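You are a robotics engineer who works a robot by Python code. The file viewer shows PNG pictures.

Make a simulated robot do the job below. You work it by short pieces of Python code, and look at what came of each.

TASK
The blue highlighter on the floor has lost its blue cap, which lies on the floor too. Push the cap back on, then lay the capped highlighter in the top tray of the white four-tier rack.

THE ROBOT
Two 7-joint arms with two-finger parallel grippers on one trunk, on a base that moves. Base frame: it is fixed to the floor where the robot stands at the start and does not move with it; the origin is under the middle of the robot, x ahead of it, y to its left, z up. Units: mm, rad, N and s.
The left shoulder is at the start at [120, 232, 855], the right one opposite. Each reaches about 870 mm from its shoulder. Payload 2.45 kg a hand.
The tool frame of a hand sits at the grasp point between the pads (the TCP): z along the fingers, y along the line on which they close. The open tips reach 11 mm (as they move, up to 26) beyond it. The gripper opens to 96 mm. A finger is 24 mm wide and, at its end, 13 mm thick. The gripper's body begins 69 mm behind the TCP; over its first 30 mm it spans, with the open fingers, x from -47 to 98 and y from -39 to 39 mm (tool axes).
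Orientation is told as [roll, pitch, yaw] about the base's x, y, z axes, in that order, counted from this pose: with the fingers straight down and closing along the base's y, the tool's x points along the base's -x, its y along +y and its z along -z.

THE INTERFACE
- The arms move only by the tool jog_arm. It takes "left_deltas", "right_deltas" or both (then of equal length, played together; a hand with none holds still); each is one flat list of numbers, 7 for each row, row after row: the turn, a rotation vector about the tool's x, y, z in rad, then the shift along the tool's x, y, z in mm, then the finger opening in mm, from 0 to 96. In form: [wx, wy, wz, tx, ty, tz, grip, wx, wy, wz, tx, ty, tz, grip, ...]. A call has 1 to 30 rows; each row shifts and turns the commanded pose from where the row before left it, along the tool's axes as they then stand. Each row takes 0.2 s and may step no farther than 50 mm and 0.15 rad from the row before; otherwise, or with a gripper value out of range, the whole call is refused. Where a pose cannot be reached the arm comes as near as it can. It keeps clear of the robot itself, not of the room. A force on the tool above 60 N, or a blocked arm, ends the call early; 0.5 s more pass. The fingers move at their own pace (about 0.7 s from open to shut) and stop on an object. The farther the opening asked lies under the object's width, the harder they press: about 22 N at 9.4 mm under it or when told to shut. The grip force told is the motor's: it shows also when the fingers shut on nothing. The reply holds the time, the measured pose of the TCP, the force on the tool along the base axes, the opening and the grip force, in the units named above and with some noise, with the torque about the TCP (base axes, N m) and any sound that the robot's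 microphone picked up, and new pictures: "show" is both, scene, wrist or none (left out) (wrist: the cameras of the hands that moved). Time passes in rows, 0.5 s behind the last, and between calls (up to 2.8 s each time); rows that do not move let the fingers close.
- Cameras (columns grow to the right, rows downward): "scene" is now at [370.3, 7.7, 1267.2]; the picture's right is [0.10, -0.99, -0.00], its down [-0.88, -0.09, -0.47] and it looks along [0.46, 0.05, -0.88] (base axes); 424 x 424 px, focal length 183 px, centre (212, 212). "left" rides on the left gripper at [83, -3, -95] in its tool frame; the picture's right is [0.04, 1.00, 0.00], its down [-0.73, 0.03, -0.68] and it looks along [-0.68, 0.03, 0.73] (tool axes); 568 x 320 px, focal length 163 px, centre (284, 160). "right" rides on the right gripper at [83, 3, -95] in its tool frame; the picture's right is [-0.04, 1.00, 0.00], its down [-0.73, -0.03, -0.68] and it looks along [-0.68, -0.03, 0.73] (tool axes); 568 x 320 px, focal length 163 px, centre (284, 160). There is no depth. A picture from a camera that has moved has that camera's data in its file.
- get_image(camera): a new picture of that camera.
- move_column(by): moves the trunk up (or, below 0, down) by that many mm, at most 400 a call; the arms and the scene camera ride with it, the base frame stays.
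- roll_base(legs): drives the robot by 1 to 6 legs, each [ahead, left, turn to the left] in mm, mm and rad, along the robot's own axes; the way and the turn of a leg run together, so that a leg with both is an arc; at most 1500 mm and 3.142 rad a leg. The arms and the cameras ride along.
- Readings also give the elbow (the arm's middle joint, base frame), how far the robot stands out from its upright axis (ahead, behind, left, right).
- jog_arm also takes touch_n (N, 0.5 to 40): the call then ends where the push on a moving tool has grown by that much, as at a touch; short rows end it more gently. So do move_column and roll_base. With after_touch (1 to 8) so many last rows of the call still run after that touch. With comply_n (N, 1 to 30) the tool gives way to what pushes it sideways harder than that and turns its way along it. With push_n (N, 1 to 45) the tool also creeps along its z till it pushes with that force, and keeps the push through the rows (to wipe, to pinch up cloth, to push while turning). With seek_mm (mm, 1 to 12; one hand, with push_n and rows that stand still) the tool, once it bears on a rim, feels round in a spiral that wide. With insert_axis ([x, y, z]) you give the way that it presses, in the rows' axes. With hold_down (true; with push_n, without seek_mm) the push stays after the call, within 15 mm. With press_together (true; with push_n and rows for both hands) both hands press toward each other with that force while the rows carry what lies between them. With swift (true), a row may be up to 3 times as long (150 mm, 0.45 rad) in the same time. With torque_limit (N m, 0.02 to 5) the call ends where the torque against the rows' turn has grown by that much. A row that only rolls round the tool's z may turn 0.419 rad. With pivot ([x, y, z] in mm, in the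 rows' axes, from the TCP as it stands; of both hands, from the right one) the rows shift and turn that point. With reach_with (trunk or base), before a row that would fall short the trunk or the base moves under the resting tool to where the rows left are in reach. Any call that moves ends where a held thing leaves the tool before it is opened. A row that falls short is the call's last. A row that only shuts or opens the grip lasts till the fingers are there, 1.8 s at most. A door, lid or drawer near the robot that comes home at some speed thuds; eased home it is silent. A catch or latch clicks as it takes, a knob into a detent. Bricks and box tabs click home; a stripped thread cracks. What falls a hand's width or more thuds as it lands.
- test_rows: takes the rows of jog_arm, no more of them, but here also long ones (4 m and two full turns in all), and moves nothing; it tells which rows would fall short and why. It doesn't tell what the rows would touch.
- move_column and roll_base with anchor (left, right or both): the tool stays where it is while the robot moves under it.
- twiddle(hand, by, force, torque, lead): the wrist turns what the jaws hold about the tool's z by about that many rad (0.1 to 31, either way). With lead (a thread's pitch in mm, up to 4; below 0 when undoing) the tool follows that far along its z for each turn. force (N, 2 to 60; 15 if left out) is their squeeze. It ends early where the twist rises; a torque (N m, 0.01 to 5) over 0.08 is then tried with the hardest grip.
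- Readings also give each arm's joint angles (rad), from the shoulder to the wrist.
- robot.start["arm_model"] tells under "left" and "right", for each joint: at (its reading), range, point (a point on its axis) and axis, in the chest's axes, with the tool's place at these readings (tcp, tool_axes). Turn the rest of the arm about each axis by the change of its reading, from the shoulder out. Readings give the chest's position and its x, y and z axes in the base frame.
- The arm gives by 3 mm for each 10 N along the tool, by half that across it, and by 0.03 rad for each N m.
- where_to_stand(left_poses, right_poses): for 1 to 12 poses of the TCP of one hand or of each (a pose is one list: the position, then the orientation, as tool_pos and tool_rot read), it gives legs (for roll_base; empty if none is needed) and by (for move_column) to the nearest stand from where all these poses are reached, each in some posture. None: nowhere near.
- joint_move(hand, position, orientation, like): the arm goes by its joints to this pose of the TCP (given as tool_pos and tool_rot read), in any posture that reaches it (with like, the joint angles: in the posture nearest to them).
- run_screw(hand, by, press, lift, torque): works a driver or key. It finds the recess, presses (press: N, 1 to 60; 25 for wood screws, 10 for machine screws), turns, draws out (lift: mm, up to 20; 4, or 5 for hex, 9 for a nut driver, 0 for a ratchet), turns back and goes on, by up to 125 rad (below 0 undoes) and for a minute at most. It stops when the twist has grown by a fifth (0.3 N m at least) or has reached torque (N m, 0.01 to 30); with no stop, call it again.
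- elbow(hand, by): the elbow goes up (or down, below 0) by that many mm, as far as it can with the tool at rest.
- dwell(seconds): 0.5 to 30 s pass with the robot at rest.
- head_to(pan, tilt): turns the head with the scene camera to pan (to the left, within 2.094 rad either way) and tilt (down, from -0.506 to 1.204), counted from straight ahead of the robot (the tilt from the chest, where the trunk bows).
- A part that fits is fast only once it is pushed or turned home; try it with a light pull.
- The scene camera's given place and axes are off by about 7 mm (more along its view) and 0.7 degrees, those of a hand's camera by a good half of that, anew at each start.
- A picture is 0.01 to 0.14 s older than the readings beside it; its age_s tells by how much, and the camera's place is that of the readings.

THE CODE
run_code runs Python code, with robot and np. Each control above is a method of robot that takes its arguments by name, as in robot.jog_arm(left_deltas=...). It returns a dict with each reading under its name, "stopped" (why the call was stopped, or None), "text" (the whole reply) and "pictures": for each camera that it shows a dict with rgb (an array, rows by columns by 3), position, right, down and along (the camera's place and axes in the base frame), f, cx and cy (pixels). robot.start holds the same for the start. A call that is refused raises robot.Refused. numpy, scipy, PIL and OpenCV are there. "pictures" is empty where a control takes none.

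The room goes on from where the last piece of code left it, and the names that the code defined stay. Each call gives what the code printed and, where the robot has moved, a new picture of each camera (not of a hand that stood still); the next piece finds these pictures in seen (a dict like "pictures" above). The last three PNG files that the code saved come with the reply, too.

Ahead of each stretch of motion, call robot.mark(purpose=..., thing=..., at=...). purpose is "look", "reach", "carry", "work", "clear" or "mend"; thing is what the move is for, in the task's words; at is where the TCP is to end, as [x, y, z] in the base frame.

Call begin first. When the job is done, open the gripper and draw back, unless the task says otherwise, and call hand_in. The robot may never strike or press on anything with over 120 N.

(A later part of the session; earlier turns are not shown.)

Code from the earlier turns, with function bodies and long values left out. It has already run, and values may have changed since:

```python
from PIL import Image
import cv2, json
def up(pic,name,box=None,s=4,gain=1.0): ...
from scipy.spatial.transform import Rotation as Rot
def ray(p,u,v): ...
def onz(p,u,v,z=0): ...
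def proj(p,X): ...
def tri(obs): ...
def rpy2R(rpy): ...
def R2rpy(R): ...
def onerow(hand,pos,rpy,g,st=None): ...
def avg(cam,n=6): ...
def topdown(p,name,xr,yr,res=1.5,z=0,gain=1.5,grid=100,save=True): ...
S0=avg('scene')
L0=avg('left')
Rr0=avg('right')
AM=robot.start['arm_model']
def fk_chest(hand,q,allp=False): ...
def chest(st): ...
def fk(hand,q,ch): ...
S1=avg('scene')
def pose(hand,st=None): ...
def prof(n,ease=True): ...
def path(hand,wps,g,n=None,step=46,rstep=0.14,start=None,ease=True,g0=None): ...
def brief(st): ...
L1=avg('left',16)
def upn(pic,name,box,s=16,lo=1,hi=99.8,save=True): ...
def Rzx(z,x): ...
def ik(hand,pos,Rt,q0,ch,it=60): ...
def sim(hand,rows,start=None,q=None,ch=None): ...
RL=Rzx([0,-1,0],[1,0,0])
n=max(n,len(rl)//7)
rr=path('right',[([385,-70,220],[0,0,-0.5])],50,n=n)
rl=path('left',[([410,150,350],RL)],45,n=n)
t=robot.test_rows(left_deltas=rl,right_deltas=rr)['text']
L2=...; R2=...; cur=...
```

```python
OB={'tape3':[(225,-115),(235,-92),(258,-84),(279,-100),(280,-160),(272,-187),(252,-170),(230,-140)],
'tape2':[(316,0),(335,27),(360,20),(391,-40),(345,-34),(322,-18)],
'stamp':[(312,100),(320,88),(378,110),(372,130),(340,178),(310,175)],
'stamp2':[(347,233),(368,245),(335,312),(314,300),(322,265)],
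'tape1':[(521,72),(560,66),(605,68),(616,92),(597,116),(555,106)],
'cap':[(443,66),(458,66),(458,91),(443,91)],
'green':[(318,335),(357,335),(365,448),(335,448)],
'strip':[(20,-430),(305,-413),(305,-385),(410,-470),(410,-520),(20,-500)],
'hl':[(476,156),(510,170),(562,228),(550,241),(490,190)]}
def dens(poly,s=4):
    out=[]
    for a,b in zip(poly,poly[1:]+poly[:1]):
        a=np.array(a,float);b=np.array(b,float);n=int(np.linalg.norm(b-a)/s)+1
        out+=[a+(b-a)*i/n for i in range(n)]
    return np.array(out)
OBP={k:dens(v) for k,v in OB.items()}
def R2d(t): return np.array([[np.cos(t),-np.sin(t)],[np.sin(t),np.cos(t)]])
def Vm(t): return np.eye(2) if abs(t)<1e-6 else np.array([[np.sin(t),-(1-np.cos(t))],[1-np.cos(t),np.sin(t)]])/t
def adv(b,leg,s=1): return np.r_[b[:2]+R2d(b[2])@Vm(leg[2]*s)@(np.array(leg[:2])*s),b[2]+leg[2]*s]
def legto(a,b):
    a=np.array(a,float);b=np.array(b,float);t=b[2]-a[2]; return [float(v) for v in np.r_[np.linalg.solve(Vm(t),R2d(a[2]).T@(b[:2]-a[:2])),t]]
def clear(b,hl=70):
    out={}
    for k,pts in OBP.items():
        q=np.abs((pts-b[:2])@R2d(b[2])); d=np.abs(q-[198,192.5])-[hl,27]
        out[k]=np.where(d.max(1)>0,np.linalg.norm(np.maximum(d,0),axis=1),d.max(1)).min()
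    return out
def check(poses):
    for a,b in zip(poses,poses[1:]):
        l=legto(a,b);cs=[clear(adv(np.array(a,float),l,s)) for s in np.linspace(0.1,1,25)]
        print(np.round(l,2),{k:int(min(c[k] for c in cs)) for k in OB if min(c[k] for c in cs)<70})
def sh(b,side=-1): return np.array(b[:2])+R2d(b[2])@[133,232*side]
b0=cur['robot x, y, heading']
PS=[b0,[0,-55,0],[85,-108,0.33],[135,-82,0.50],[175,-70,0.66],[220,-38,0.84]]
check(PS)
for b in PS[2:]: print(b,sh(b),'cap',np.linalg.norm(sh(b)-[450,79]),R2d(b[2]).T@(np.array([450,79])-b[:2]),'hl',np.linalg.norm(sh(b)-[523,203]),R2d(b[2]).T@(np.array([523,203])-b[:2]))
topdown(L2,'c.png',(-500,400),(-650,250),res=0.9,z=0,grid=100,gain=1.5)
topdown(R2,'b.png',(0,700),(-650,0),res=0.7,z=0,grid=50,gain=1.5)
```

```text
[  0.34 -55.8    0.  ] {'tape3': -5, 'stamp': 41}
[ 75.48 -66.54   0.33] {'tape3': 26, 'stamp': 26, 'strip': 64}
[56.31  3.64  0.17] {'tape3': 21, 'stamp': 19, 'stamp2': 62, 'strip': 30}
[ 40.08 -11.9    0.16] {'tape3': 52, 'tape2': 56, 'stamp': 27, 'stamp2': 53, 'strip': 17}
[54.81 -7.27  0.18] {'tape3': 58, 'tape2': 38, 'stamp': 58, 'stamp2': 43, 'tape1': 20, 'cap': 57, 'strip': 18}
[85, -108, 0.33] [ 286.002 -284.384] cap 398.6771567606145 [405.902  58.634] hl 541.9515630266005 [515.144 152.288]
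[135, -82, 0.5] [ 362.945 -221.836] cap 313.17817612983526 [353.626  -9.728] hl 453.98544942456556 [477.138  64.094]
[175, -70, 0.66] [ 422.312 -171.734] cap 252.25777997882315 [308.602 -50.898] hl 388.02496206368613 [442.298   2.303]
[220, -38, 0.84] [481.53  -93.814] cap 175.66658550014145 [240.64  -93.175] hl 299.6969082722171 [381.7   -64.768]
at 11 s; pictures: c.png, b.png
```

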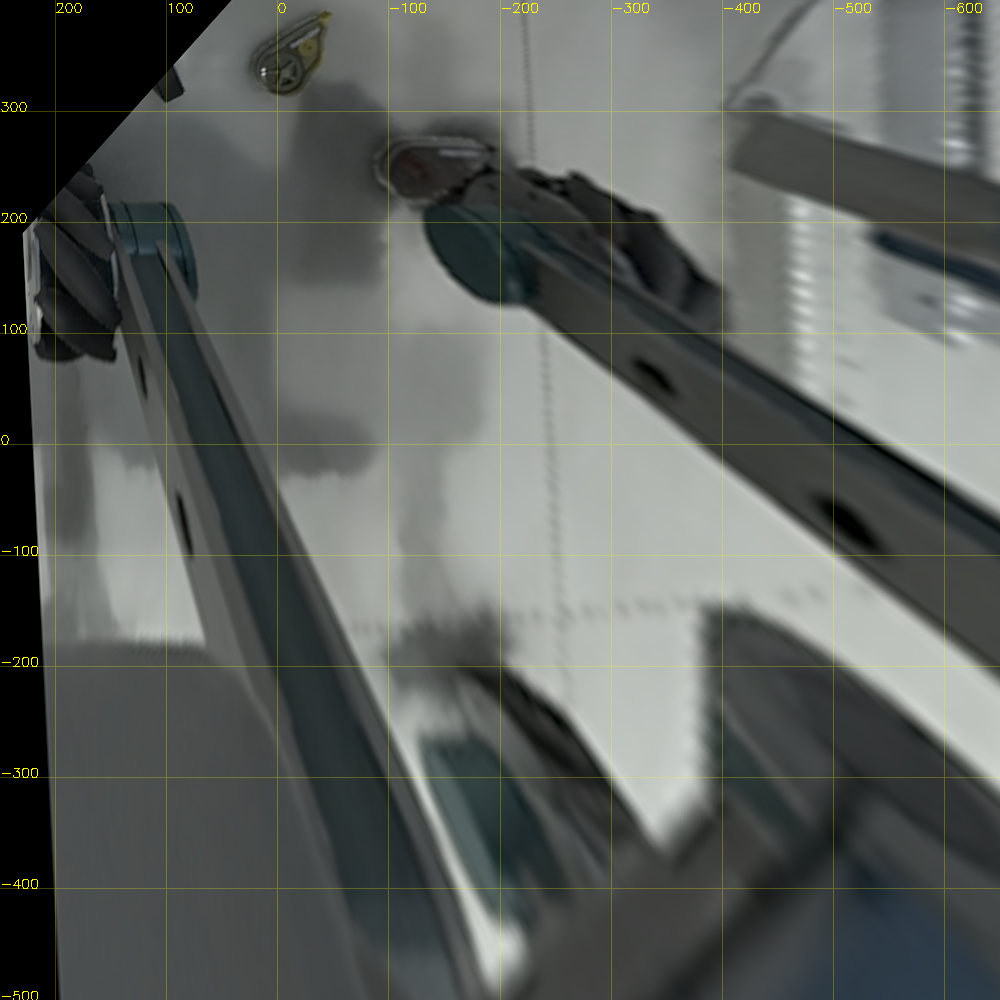

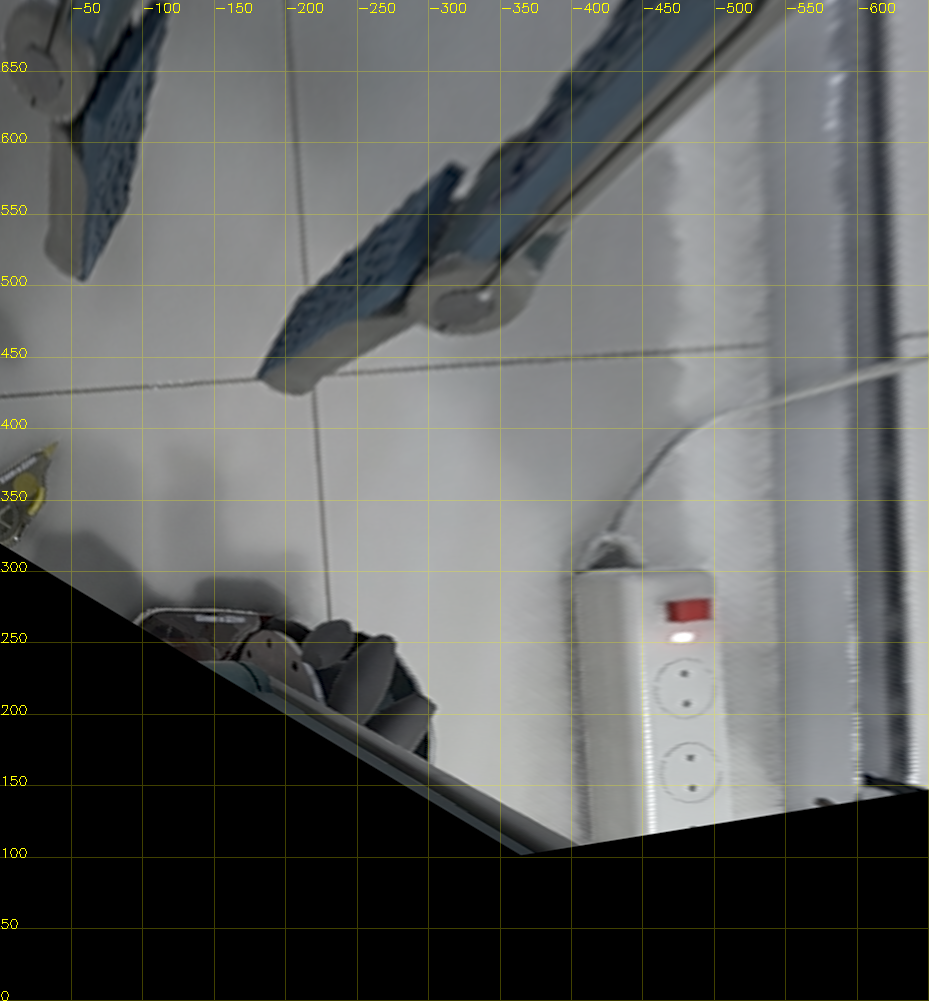

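```python
from scipy.optimize import minimize
OB['strip']=[(20,-412),(303,-398),(330,-425),(410,-490),(410,-520),(20,-500)]
OBP={k:dens(v,6) for k,v in OB.items()}
HL={'tape3':52,'tape2':52,'tape1':52,'stamp':64,'stamp2':76,'cap':70,'green':64,'strip':68,'hl':52}
def clear(b):
    out={};b=np.array(b,float)
    for k,pts in OBP.items():
        q=np.abs((pts-b[:2])@R2d(b[2])); d=np.abs(q-[198,192.5])-[HL[k],27]
        out[k]=np.where(d.max(1)>0,np.linalg.norm(np.maximum(d,0),axis=1),d.max(1)).min()
    return out
def unpack(v): return [[v[0],v[1],0]]+[[v[i],v[i+1],v[i+2]/300] for i in (2,5,8)]
def cost(v):
    ps=unpack(v);c=0
    for a,b in zip(ps,ps[1:]):
        l=legto(a,b)
        for s in np.linspace(0,1,9):
            c+=sum(np.exp(-(d-30)/6) for d in clear(adv(np.array(a),l,s)).values())
    B1,B2=ps[2],ps[3]
    c=np.log(c)*6+max(0,np.linalg.norm(sh(B1)-[450,79])-318)**2+max(0,np.linalg.norm(sh(B2)-[523,203])-305)**2
    c+=max(0,345-(R2d(B1[2]).T@(np.array([450,79])-B1[:2]))[0])**2+0.01*np.hypot(v[0],v[1])
    return c
res=minimize(cost,[0,-55,80,-105,95,135,-72,150,220,-38,250],method='Powell',options=dict(maxfev=2500))
res=minimize(cost,res.x,method='Nelder-Mead',options=dict(maxfev=1500))
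PS=[b0]+unpack(res.x);print(np.array(PS));check(PS)
for b in PS[3:]: print(sh(b),'cap',np.linalg.norm(sh(b)-[450,79]),R2d(b[2]).T@(np.array([450,79])-b[:2]),'hl',np.linalg.norm(sh(b)-[523,203]),R2d(b[2]).T@(np.array([523,203])-b[:2]))
def Rz(t): return Rot.from_euler('z',t).as_matrix()
def asif(b,pos,Rm):
    bc=cur['robot x, y, heading'];T=Rz(bc[2]-b[2])
    return T@(np.array(pos,float)-[b[0],b[1],0])+[bc[0],bc[1],0],T@Rm
print(robot.test_rows(right_deltas=path('right',[asif(PS[3],[450,79,120],rpy2R([0,0,0])),asif(PS[3],[450,79,45],rpy2R([0,0,0]))],50))['text'])
print(robot.test_rows(right_deltas=path('right',[asif(PS[4],[520,200,120],rpy2R([0,-0.2,0.77])),asif(PS[4],[520,200,24],rpy2R([0,-0.2,0.77]))],50))['text'])
```

```text
[[  -0.2      0.8     -0.005]
 [ -31.699  -32.925    0.   ]
 [  28.431 -169.651    0.191]
 [ 129.053  -53.02     0.499]
 [ 208.229  -24.697    0.791]]
[-31.41 -33.8    0.  ] {'tape3': 4, 'stamp': 50}
[  46.9  -142.05    0.19] {'tape3': 45, 'stamp': 67, 'strip': 42}
[134.66  76.04   0.31] {'tape3': 24, 'tape2': 51, 'stamp': 31, 'stamp2': 47, 'strip': 33}
[ 80.58 -25.06   0.29] {'tape3': 67, 'tape2': 27, 'stamp': 57, 'stamp2': 32, 'tape1': 40, 'cap': 51, 'strip': 31}
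[ 356.844 -193.106] cap 287.61048389272156 [344.993 -37.633] hl 429.54378506464343 [468.424  36.325]
[466.725 -93.201] cap 173.01177233492626 [243.712 -99.049] hl 301.4998903374763 [383.219 -63.796]
every row is in reach
every row is in reach
at 11 s; pictures: scene
```

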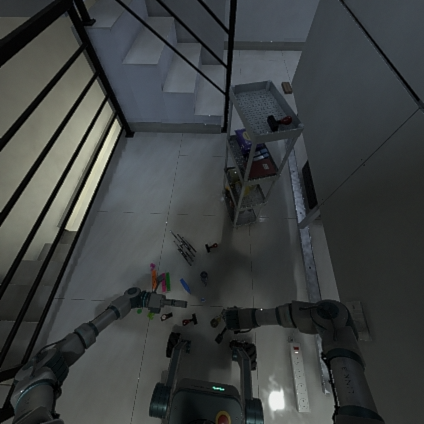

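```python
B1=[129,-56,0.50];B2=[208,-25,0.79]
for ps in ([b0,[40,-145,0.19],B1],[b0,[50,-145,0.21],B1],[b0,[0,-75,0.02],[85,-105,0.33],B1],[b0,[30,-160,0.18],[125,-60,0.48]]):
    check(ps);print()
```

```text
[  26.6  -149.13    0.2 ] {'tape3': 2, 'stamp': 48, 'strip': 66}
[114.31  53.87   0.31] {'tape3': 22, 'tape2': 53, 'stamp': 29, 'stamp2': 49, 'strip': 40}

[  35.09 -150.46    0.22] {'tape3': 2, 'stamp': 44, 'strip': 57}
[105.38  56.19   0.29] {'tape3': 24, 'tape2': 53, 'stamp': 28, 'stamp2': 49, 'strip': 40}

[ -0.37 -75.8    0.02] {'tape3': 3, 'stamp': 47}
[ 78.79 -44.52   0.31] {'tape3': 27, 'stamp': 31, 'strip': 49}
[60.09 27.13  0.17] {'tape3': 21, 'tape2': 53, 'stamp': 28, 'stamp2': 49, 'strip': 40}

[  16.06 -163.06    0.18] {'tape3': 4, 'stamp': 49, 'strip': 50}
[122.74  64.06   0.3 ] {'tape3': 22, 'tape2': 60, 'stamp': 29, 'stamp2': 50, 'strip': 40}
at 11 s; pictures: none, as the robot has not moved
```

```python
robot.mark(purpose="reach",thing="blue cap",at=[450,79,45])
cur=robot.roll_base(legs=[legto(cur['robot x, y, heading'],[38,-150,0.19])]); brief(cur)
L3=avg('left');R3=avg('right')
def overlay(name,xr,yr,res,b=None):
    a=np.array(Image.open(name))
    f=lambda P:np.array([[(yr[1]-y)/res,(xr[1]-x)/res] for x,y in P],np.int32)
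    for v in OB.values(): cv2.polylines(a,[f(v)],True,(255,0,0),1)
    b=np.array(b if b is not None else cur['robot x, y, heading'])
    for sx in(1,-1):
        for sy in(1,-1):
            cv2.polylines(a,[f([b[:2]+R2d(b[2])@[sx*198+dx,sy*192.5+dy] for dx,dy in((52,27),(52,-27),(-52,-27),(-52,27))])],True,(0,255,0),1)
    Image.fromarray(a).save(name)
topdown(L3,'a.png',(-150,650),(-550,400),res=0.9,z=5,grid=100,gain=1.7);overlay('a.png',(-150,650),(-550,400),0.9)
topdown(R3,'b.png',(-150,650),(-550,400),res=0.9,z=5,grid=100,gain=1.5);overlay('b.png',(-150,650),(-550,400),0.9)
check([cur['robot x, y, heading'],B1])
```

```text
stopped: None t 13.2 base [41.0, -153.7, 0.194] trunk [0.0, 567.0]
left [411.3, 76.6, 350.8] [1.572, -0.001, -2.945] F [-1.1, -0.7, 0.2] M [0.0, 0.02, 0.01] w 44.8 gf 0.0 q [0.737, 0.775, -0.913, 1.335, 2.648, -1.173, 2.414] elb [135.3, 334.3, 564.8]
right [429.2, -147.0, 221.4] [-0.002, -0.001, -0.306] F [-1.2, -0.5, 0.1] M [0.01, 0.04, 0.0] w 49.6 gf 0.1 q [1.6, 0.326, -2.178, 1.667, -2.33, 0.963, -0.876] elb [500.6, -382.1, 630.6]
[116.43  62.19   0.31] {'tape3': 24, 'tape2': 53, 'stamp': 29, 'stamp2': 49, 'strip': 39}
at 13 s; pictures: scene, right, left, a.png, b.png
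```

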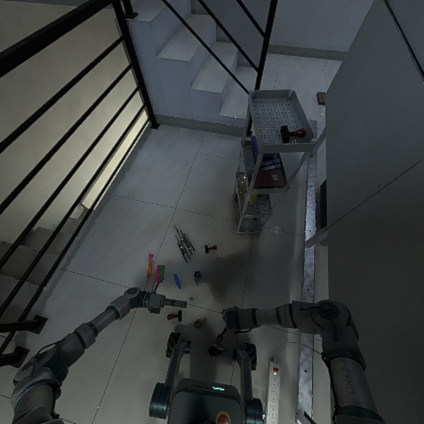

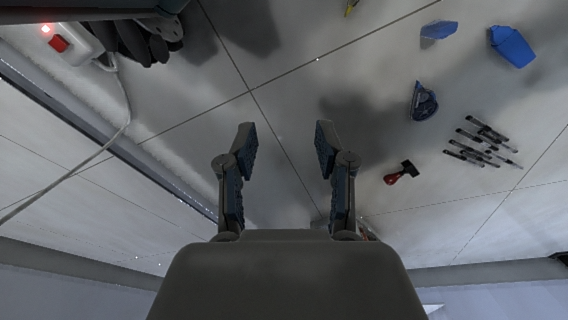

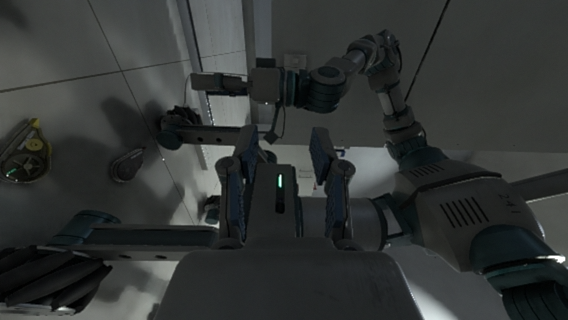

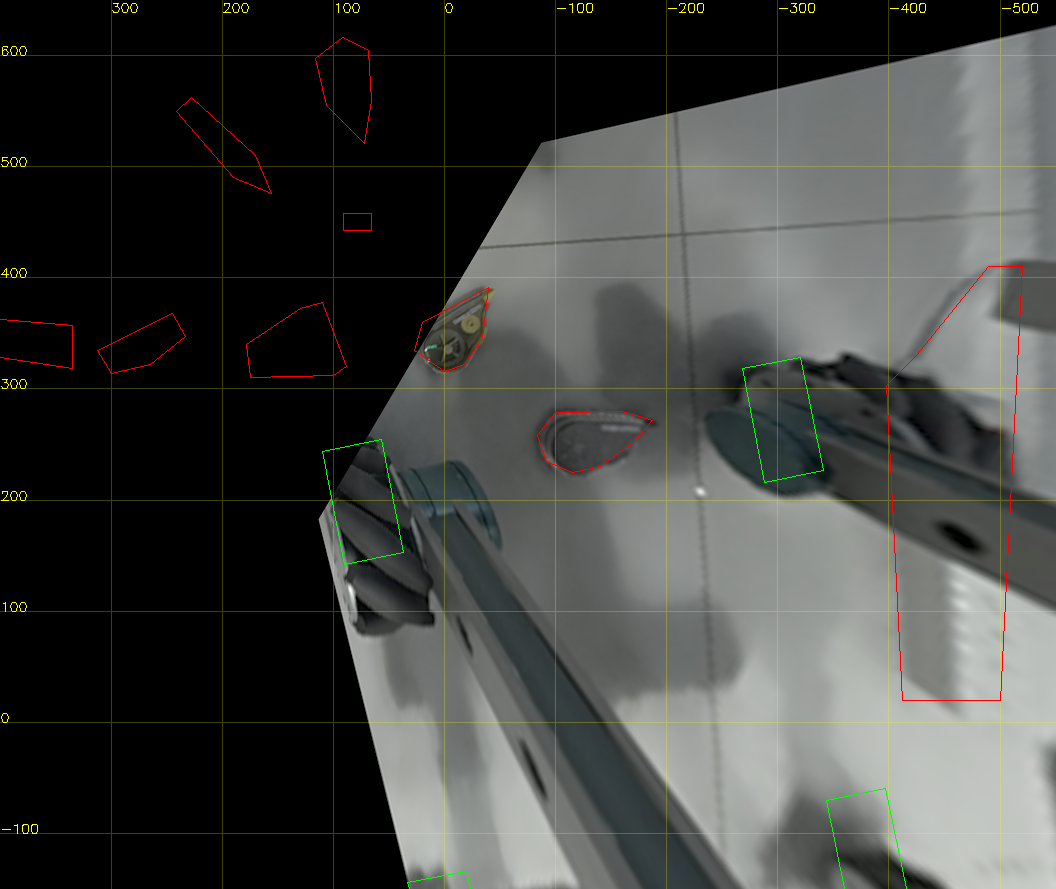

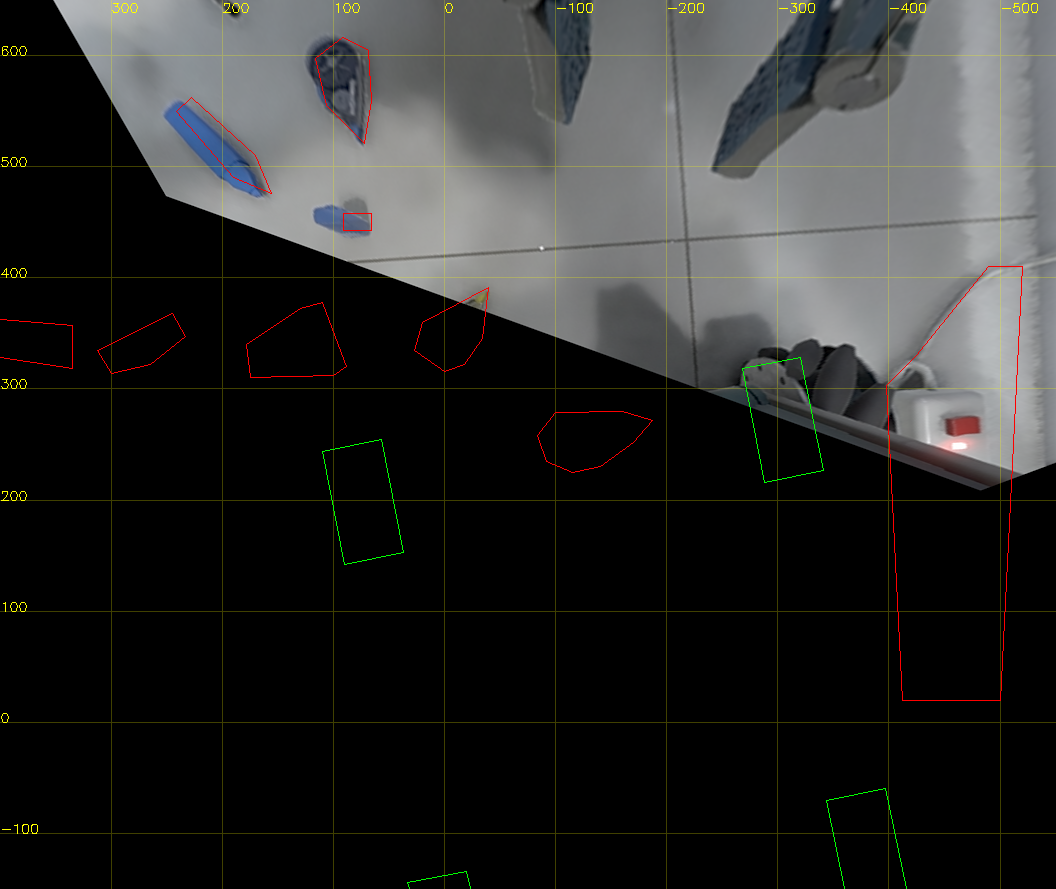

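```python
B1=[130,-64,0.50]
check([cur['robot x, y, heading'],B1])
cur=robot.roll_base(legs=[legto(cur['robot x, y, heading'],B1)]); brief(cur)
L4=avg('left');R4=avg('right',10)
topdown(L4,'a.png',(-150,650),(-550,400),res=0.9,z=5,grid=100,gain=1.7);overlay('a.png',(-150,650),(-550,400),0.9)
topdown(R4,'b.png',(400,620),(0,260),res=0.22,z=8,grid=20,gain=1.3)
u,v=proj(R4,[450,79,20]).astype(int);print(u,v)
upn(R4,'c.png',(u-20,v-20,u+20,v+20),24)
print(R4['position'])
```

```text
[114.65  54.3    0.31] {'tape3': 27, 'tape2': 61, 'stamp': 28, 'stamp2': 52, 'strip': 33}
stopped: None t 15.0 base [128.6, -60.6, 0.494] trunk [0.0, 567.0]
left [415.4, 268.2, 350.3] [1.571, -0.002, -2.643] F [-0.3, 0.3, -0.4] M [-0.01, -0.01, -0.03] w 44.8 gf 0.1 q [0.737, 0.775, -0.913, 1.335, 2.648, -1.173, 2.414] elb [77.5, 427.7, 565.6]
right [499.5, 59.3, 223.5] [0.0, 0.0, -0.002] F [0.6, 0.1, 0.0] M [-0.01, -0.03, 0.01] w 49.6 gf 0.0 q [1.6, 0.328, -2.176, 1.667, -2.33, 0.962, -0.876] elb [636.9, -148.9, 631.2]
295 39
[416.3  63.4 317.4]
at 15 s; pictures: scene, right, left, a.png, b.png, c.png
```

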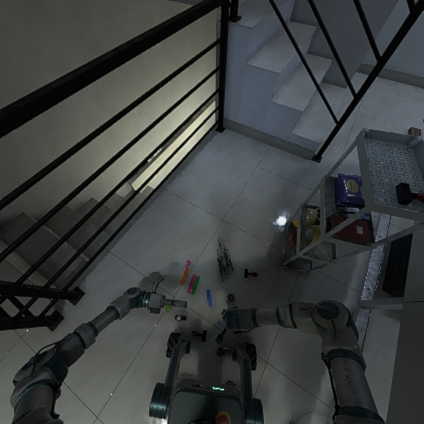

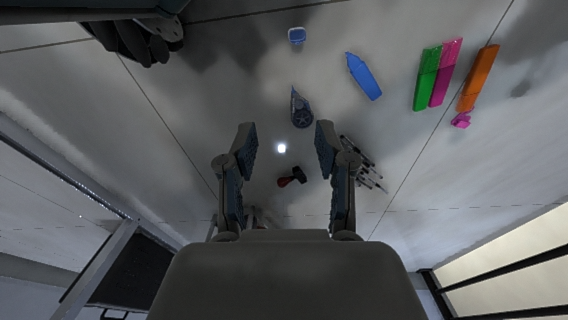

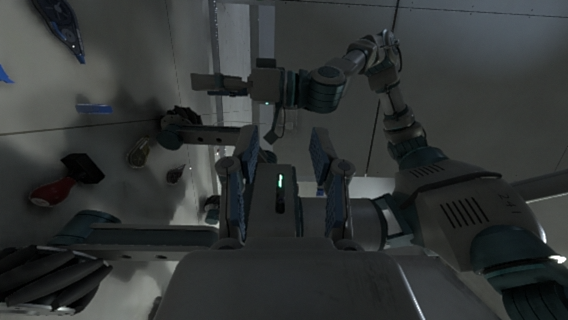

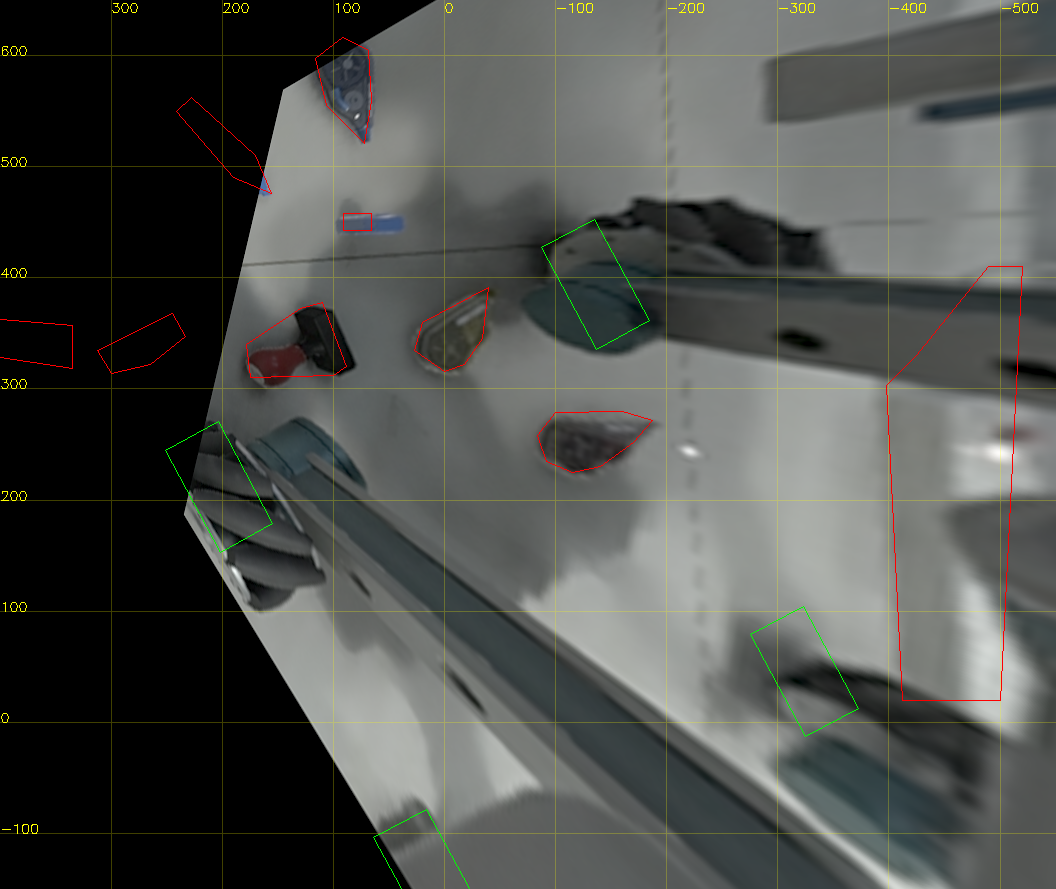

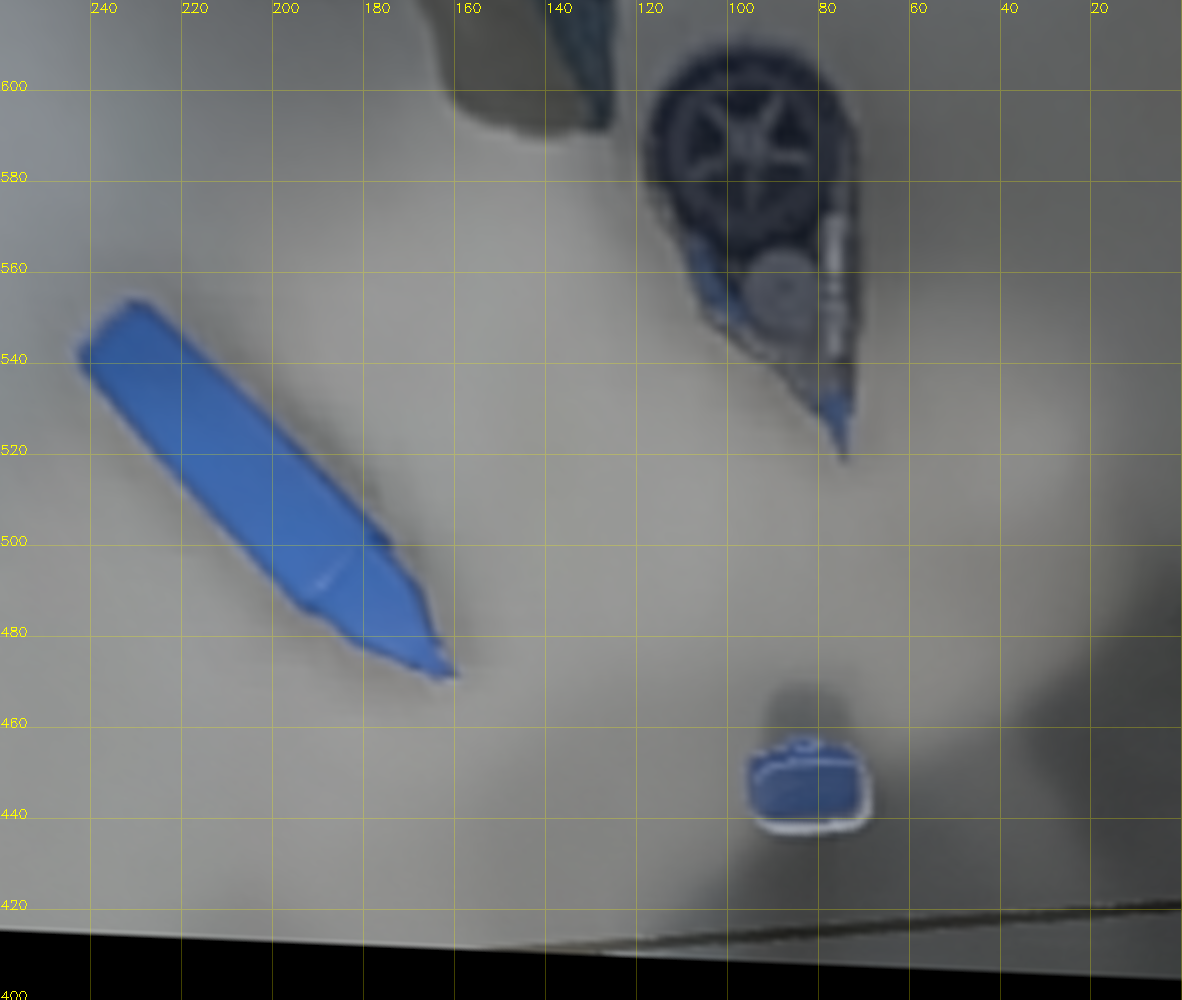

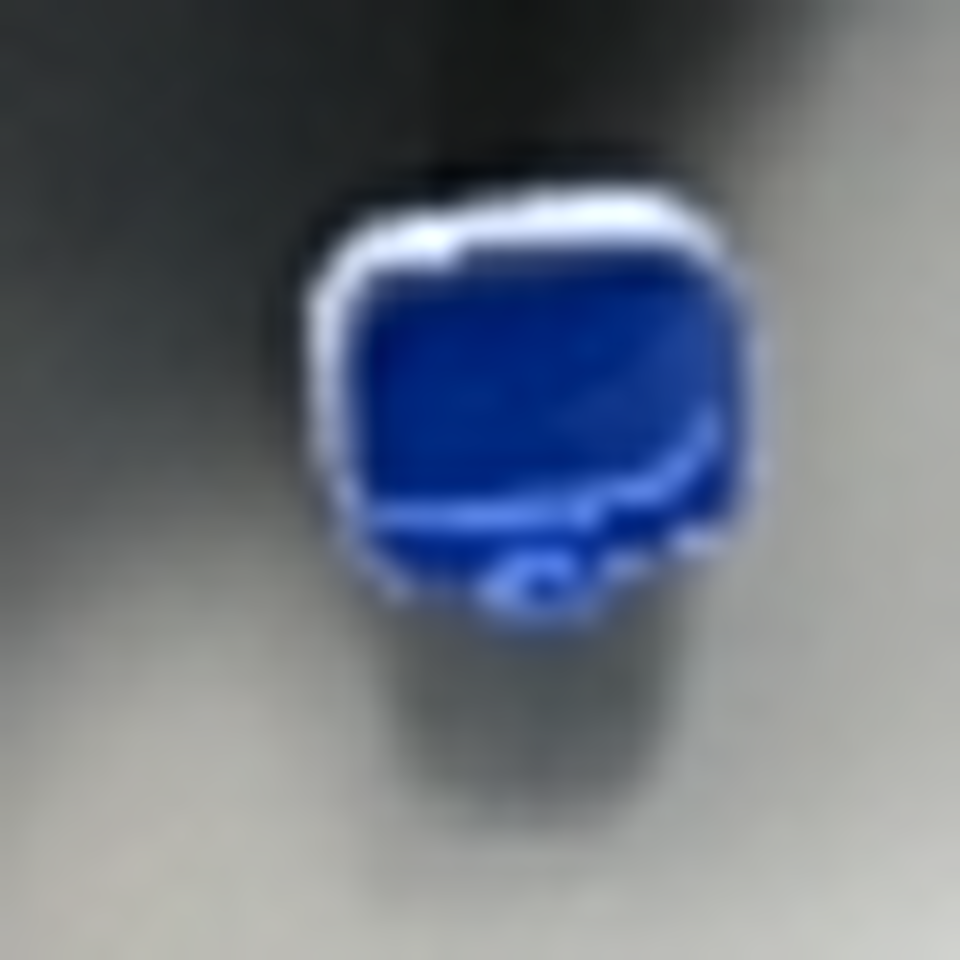

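```python
rows=path('right',[([447,80,90],[0,0,0.05])],50)
print(robot.test_rows(right_deltas=rows+path('right',[([447,80,45],[0,0,0.05])],50,start=(np.array([447,80,90.]),rpy2R([0,0,0.05]))))['text'])
cur=robot.jog_arm(right_deltas=rows); brief(cur)
L5=avg('left',10);R5=avg('right',10)
def toolpt(hand,v,st=None):
    p,Rm=pose(hand,st); return p+Rm@np.array(v,float)
def marks(name,pic,box,s,pts,col=(255,0,0)):
    a=np.array(Image.open(name))
    for X in pts:
        u,v=(proj(pic,X)-box[:2])*s; cv2.drawMarker(a,(int(round(u)),int(round(v))),col,cv2.MARKER_CROSS,12,1)
    Image.fromarray(a).save(name)
w=cur['right_gripper_width']/2
tips=[toolpt('right',[x,y,z]) for x in(-12,12) for y in(-w,w) for z in (0,22)]
box=(224,70,344,190);up(R5,'a.png',box,9,1.4);marks('a.png',R5,box,9,tips);marks('a.png',R5,box,9,[[447,80,0],[447,80,38]],(255,255,0))
box=(60,60,180,150);up(L5,'b.png',box,10,1.9);marks('b.png',L5,box,10,tips);marks('b.png',L5,box,10,[[447,80,0],[447,80,38]],(255,255,0))
```

```text
every row is in reach
stopped: None t 16.4 base [128.6, -60.8, 0.494] trunk [0.0, 567.0]
left [415.5, 268.0, 350.5] [1.571, -0.002, -2.645] F [0.0, -0.3, 0.0] M [0.02, 0.0, -0.01] w 44.8 gf 0.0 q [0.737, 0.775, -0.913, 1.337, 2.648, -1.171, 2.416] elb [77.5, 427.7, 565.6]
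right [446.7, 80.8, 89.7] [-0.006, 0.002, 0.049] F [0.6, 0.0, -1.4] M [-0.01, -0.01, 0.0] w 49.6 gf 0.1 q [1.285, 0.056, -2.203, 1.052, -2.325, 0.744, -1.044] elb [536.3, -100.8, 542.5]
at 16 s; pictures: scene, right, a.png, b.png
```

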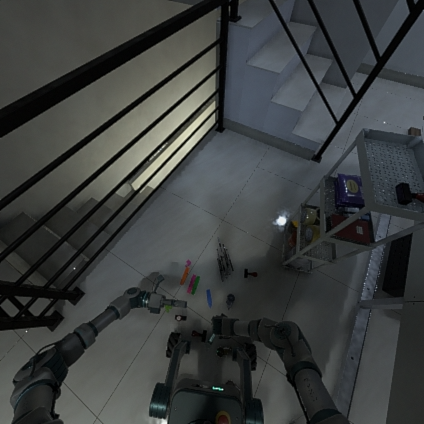

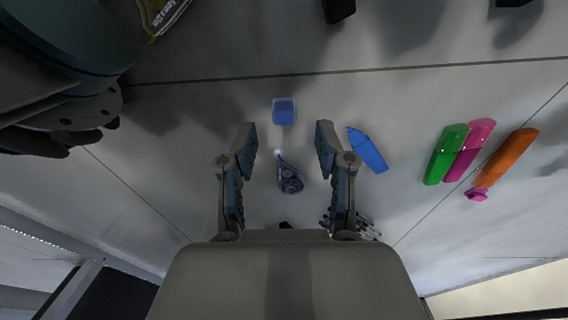

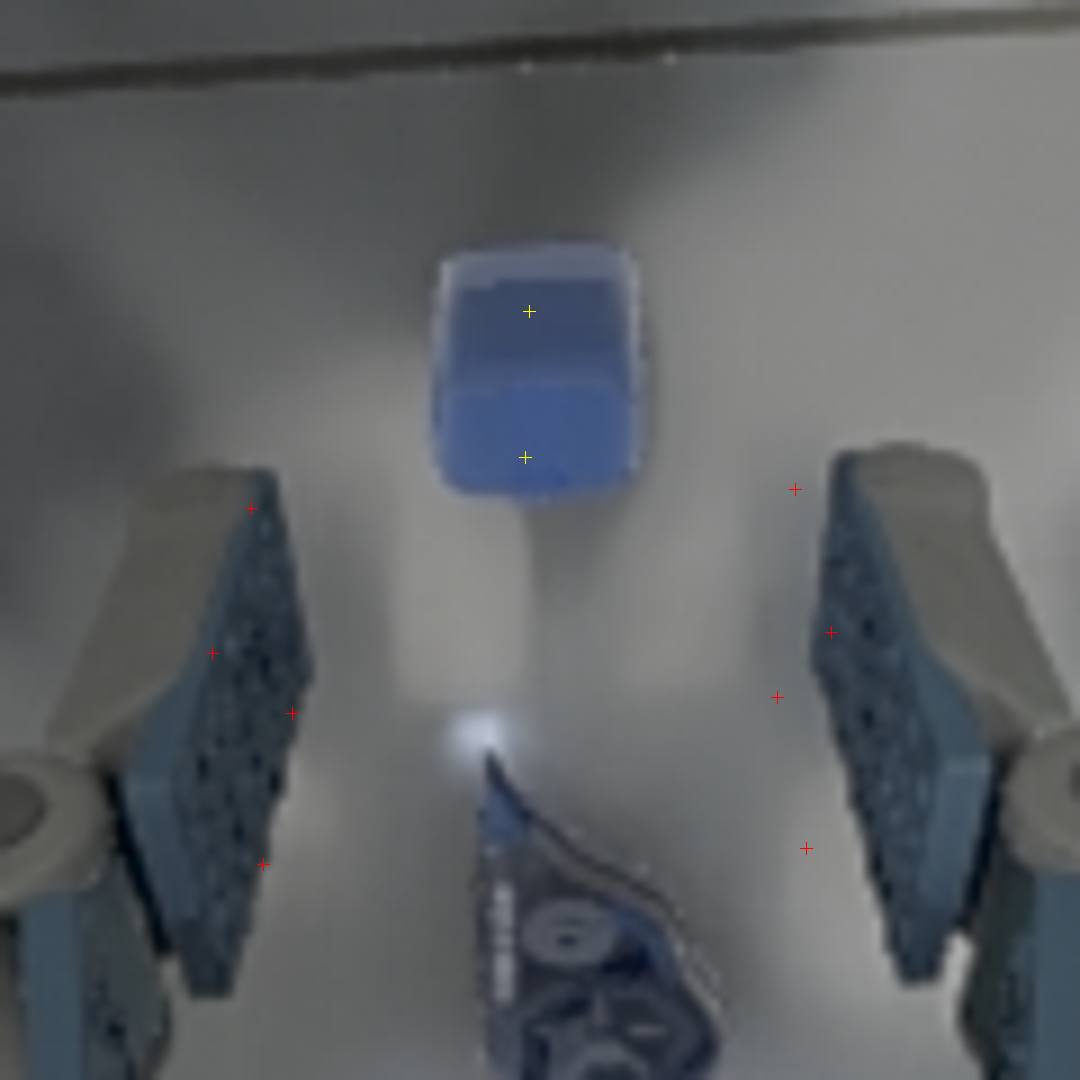

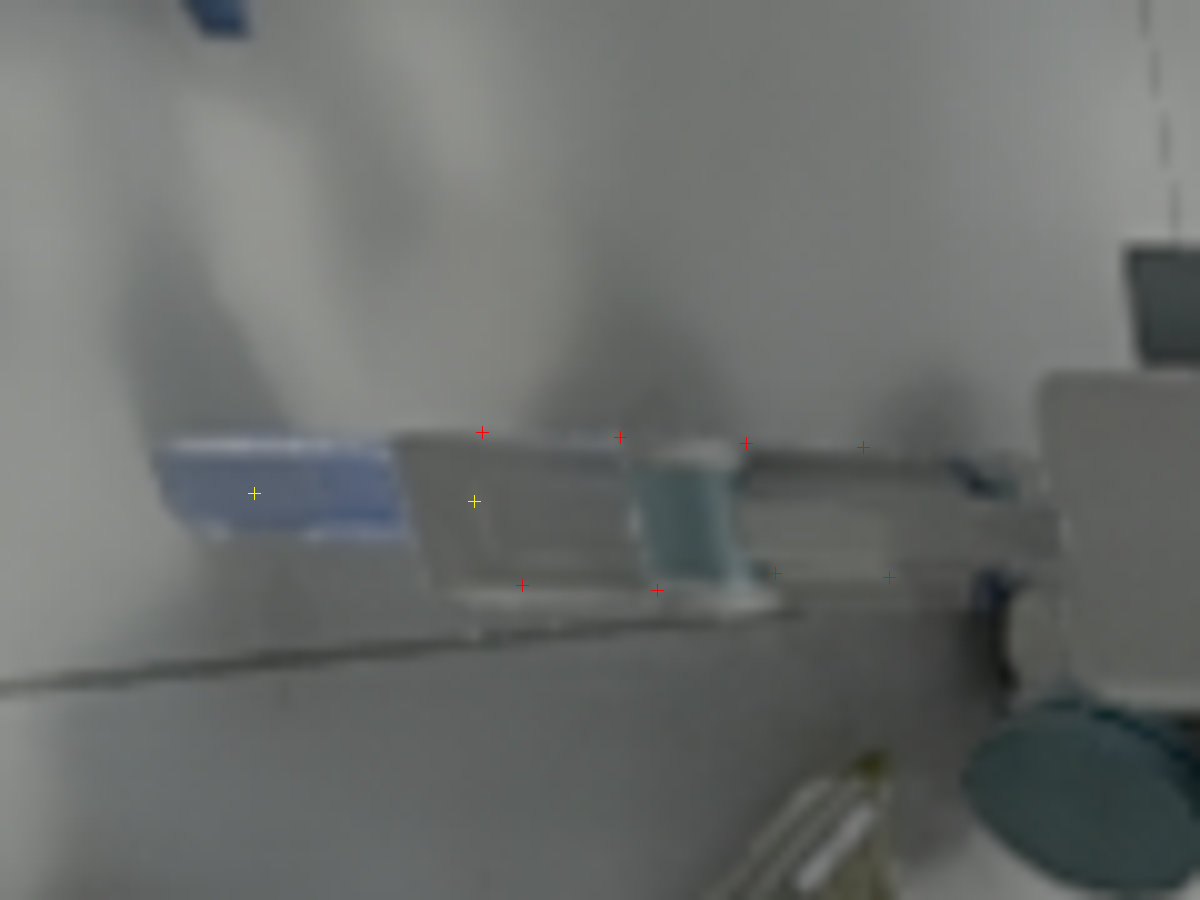

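```python
from scipy.ndimage import map_coordinates
from scipy.optimize import least_squares
PICS={'L0':L0,'L1':L1,'L2':L2,'L3':L3,'L4':L4,'R0':Rr0,'R2':R2,'R3':R3,'R4':R4,'R5':R5,'S0':S0,'S1':S1}
def corr(p,c):
    M=np.column_stack([p['right'],p['down'],p['along']]);U,_,Vt=np.linalg.svd(M);M=U@Vt
    q=dict(p);q['position']=p['position']+M@c[3:6];M=M@Rot.from_rotvec(c[:3]).as_matrix()
    q['right'],q['down'],q['along']=M.T; q['f']=p['f']*(1+c[6]); return q
def projn(p,X):
    d=np.atleast_2d(X)-p['position'];z=d@p['along']
    return np.c_[p['cx']+p['f']*(d@p['right'])/z,p['cy']+p['f']*(d@p['down'])/z],z
def lines(g):
    o=np.array([g[0],g[1],0]);ex=np.array([np.cos(g[2]),np.sin(g[2]),0]);ey=np.array([-ex[1],ex[0],0])
    return [(o,ey),(o+ex*g[3],ey),(o,ex),(o+ey*g[4],ex)]
def extract(g,C,rng=5):
    obs=[]
    for k,p0 in PICS.items():
        p=corr(p0,C[k[0]]);G=p['rgb'].mean(2);H,W=G.shape
        for li,(o,e) in enumerate(lines(g)):
            ts=np.arange(-250,900,12.);uv,z=projn(p,o+ts[:,None]*e);uv2,_=projn(p,o+(ts[:,None]+1)*e)
            for a,b,zz in zip(uv,uv2,z):
                if zz<50 or not(10<a[0]<W-10 and 10<a[1]<H-10): continue
                if k[0]!='S' and a[1]>115 and 150<a[0]<425 and (a[1]>225 or abs(a[0]-284)>20): continue
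                t=(b-a)/np.linalg.norm(b-a);nn=np.array([-t[1],t[0]]);ss=np.arange(-rng-3,rng+3.01,0.25)
                Q=a+ss[:,None,None]*nn+np.arange(-3,3.1,1)[None,:,None]*t
                pr=map_coordinates(G,[Q[...,1]-.5,Q[...,0]-.5],order=1).mean(1)
                sc=np.minimum(pr[:-24],pr[24:])-pr[12:-12];i=sc.argmax()
                if sc[i]>0.07*pr[i+12]+1 and abs(pr[i]-pr[i+24])<0.12*pr[i]:
                    wv=np.maximum(np.linspace(pr[i],pr[i+24],25)-pr[i:i+25]-0.3*sc[i],0)
                    obs.append((k,li,a+nn*(wv@ss[i:i+25])/wv.sum()))
    return obs
g=np.array([438,-212,0.065,600,580]);C={k:np.zeros(7) for k in 'LRS'}
def unp(v): return v[:5],{k:v[5+7*i:12+7*i] for i,k in enumerate('LRS')}
def lres(v,grp):
    g,C=unp(v);ls=lines(g);out=[]
    for (k,li),uv in grp.items():
        p=corr(PICS[k],C[k[0]]);o,e=ls[li];n=np.cross(o-p['position'],e);a,b,c=n@p['right'],n@p['down'],n@p['along']
        out.append((a*(uv[:,0]-p['cx'])+b*(uv[:,1]-p['cy'])+c*p['f'])/np.hypot(a,b))
    return out
sig=np.tile([.006,.006,.006,3,3,4,.01],3)
v=np.r_[g,np.zeros(21)]
for rng in (6,2):
    obs=extract(*unp(v),rng);grp={}
    for k,li,uv in obs: grp.setdefault((k,li),[]).append(uv)
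    grp={k:np.array(x) for k,x in grp.items() if len(x)>5}
    r=least_squares(lambda v:np.r_[np.concatenate(lres(v,grp)),v[5:]/sig*0.5],v,loss='soft_l1',f_scale=0.4,x_scale=np.r_[3,3,.01,3,3,sig]);v=r.x
    print(unp(v))
for k,x in zip(grp,lres(v,grp)): print(k,len(x),np.round(np.median(x),2),np.round(np.median(np.abs(x)),2))
```

```text
(array([ 440.933, -223.65 ,    0.069,  602.238,  602.783]), {'L': array([ 0.003,  0.008,  0.009, -3.856,  1.099,  0.69 , -0.005]), 'R': array([-0.008, -0.008, -0.005,  1.107,  2.377,  2.19 , -0.004]), 'S': array([ 0.003, -0.013, -0.005, -0.67 ,  2.274, -0.442, -0.   ])})
(array([ 440.969, -223.632,    0.068,  602.753,  602.78 ]), {'L': array([ 0.003,  0.009,  0.009, -4.187,  0.997,  0.704, -0.005]), 'R': array([-0.008, -0.008, -0.005,  1.141,  2.362,  2.49 , -0.004]), 'S': array([ 0.004, -0.014, -0.004,  0.038,  4.375, -1.069,  0.001])})
('L0', 0) 74 0.06 0.12
('L0', 1) 7 0.06 0.08
('L0', 2) 40 0.03 0.04
('L0', 3) 30 0.0 0.12
('L1', 0) 17 -0.02 0.03
('L1', 1) 6 -0.37 0.5
('L1', 3) 27 0.03 0.07
('L2', 0) 41 0.14 0.14
('L2', 2) 15 -0.23 0.23
('L3', 0) 36 -0.06 0.07
('L3', 2) 20 0.05 0.15
('L4', 0) 24 0.07 0.08
('L4', 2) 14 0.13 0.13
('R0', 0) 76 -0.02 0.03
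('R0', 2) 49 -0.08 0.08
('R0', 3) 39 0.09 0.12
('R2', 0) 21 0.2 0.2
('R2', 1) 24 0.26 0.26
('R2', 2) 27 0.41 0.41
('R2', 3) 37 -0.19 0.23
('R3', 0) 34 -0.32 0.32
('R3', 1) 19 -0.17 0.17
('R3', 2) 35 -0.04 0.04
('R3', 3) 43 0.26 0.26
('R4', 0) 24 0.01 0.02
('R4', 1) 9 0.07 0.09
('R4', 2) 9 -0.46 0.46
('R4', 3) 16 0.11 0.17
('R5', 0) 36 0.02 0.05
('R5', 2) 13 -0.09 0.09
('R5', 3) 14 -0.83 0.83
('S0', 0) 51 0.01 0.13
('S0', 1) 12 -0.12 0.12
('S0', 2) 36 0.03 0.12
('S0', 3) 60 0.01 0.05
('S1', 0) 55 0.02 0.13
('S1', 1) 13 -0.17 0.17
('S1', 2) 37 -0.0 0.13
('S1', 3) 63 -0.01 0.07
at 16 s; pictures: none, as the robot has not moved
```

```python
g,C=unp(v)
def view(pic,box,s,gain=1.4,pts=(),pts2=(),polys=()):
    a=pic['rgb'][box[1]:box[3],box[0]:box[2]].astype(np.float32)
    a=cv2.resize(255*(a/255)**(1/gain),None,fx=s,fy=s,interpolation=cv2.INTER_CUBIC);a=np.clip(a,0,255).astype(np.uint8)
    for P_,col in((pts,(255,0,0)),(pts2,(255,255,0))):
        for X in P_:
            u,w=(proj(pic,X)-box[:2])*s; cv2.drawMarker(a,(int(round(u)),int(round(w))),col,cv2.MARKER_CROSS,12,1)
    for P_ in polys:
        uv=(projn(pic,np.array(P_))[0]-box[:2])*s; cv2.polylines(a,[np.round(uv).astype(np.int32)],True,(0,255,0),1,cv2.LINE_AA)
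    return a
def save(name,*ims,ax=0): Image.fromarray(np.concatenate(ims,ax)).save(name)
def tipsof(hand,st,zt): 
    w=st[hand+'_gripper_width']/2; return [toolpt(hand,[x,y,zt],st) for x in(-12,12) for y in(-w,w)]
st5=cur
save('a.png',view(corr(R5,C['R']),(214,110,354,160),10,1.4,tipsof('right',cur,23)),view(corr(Rr0,C['R']),(214,115,354,165),10,1.4,tipsof('right',robot.start,11)))
save('b.png',view(corr(L5,C['L']),(214,115,354,165),10,2,tipsof('left',cur,23.5)),view(corr(L0,C['L']),(214,125,354,175),10,1.6,tipsof('left',robot.start,11)))
```

```text
at 16 s; pictures: a.png, b.png
```

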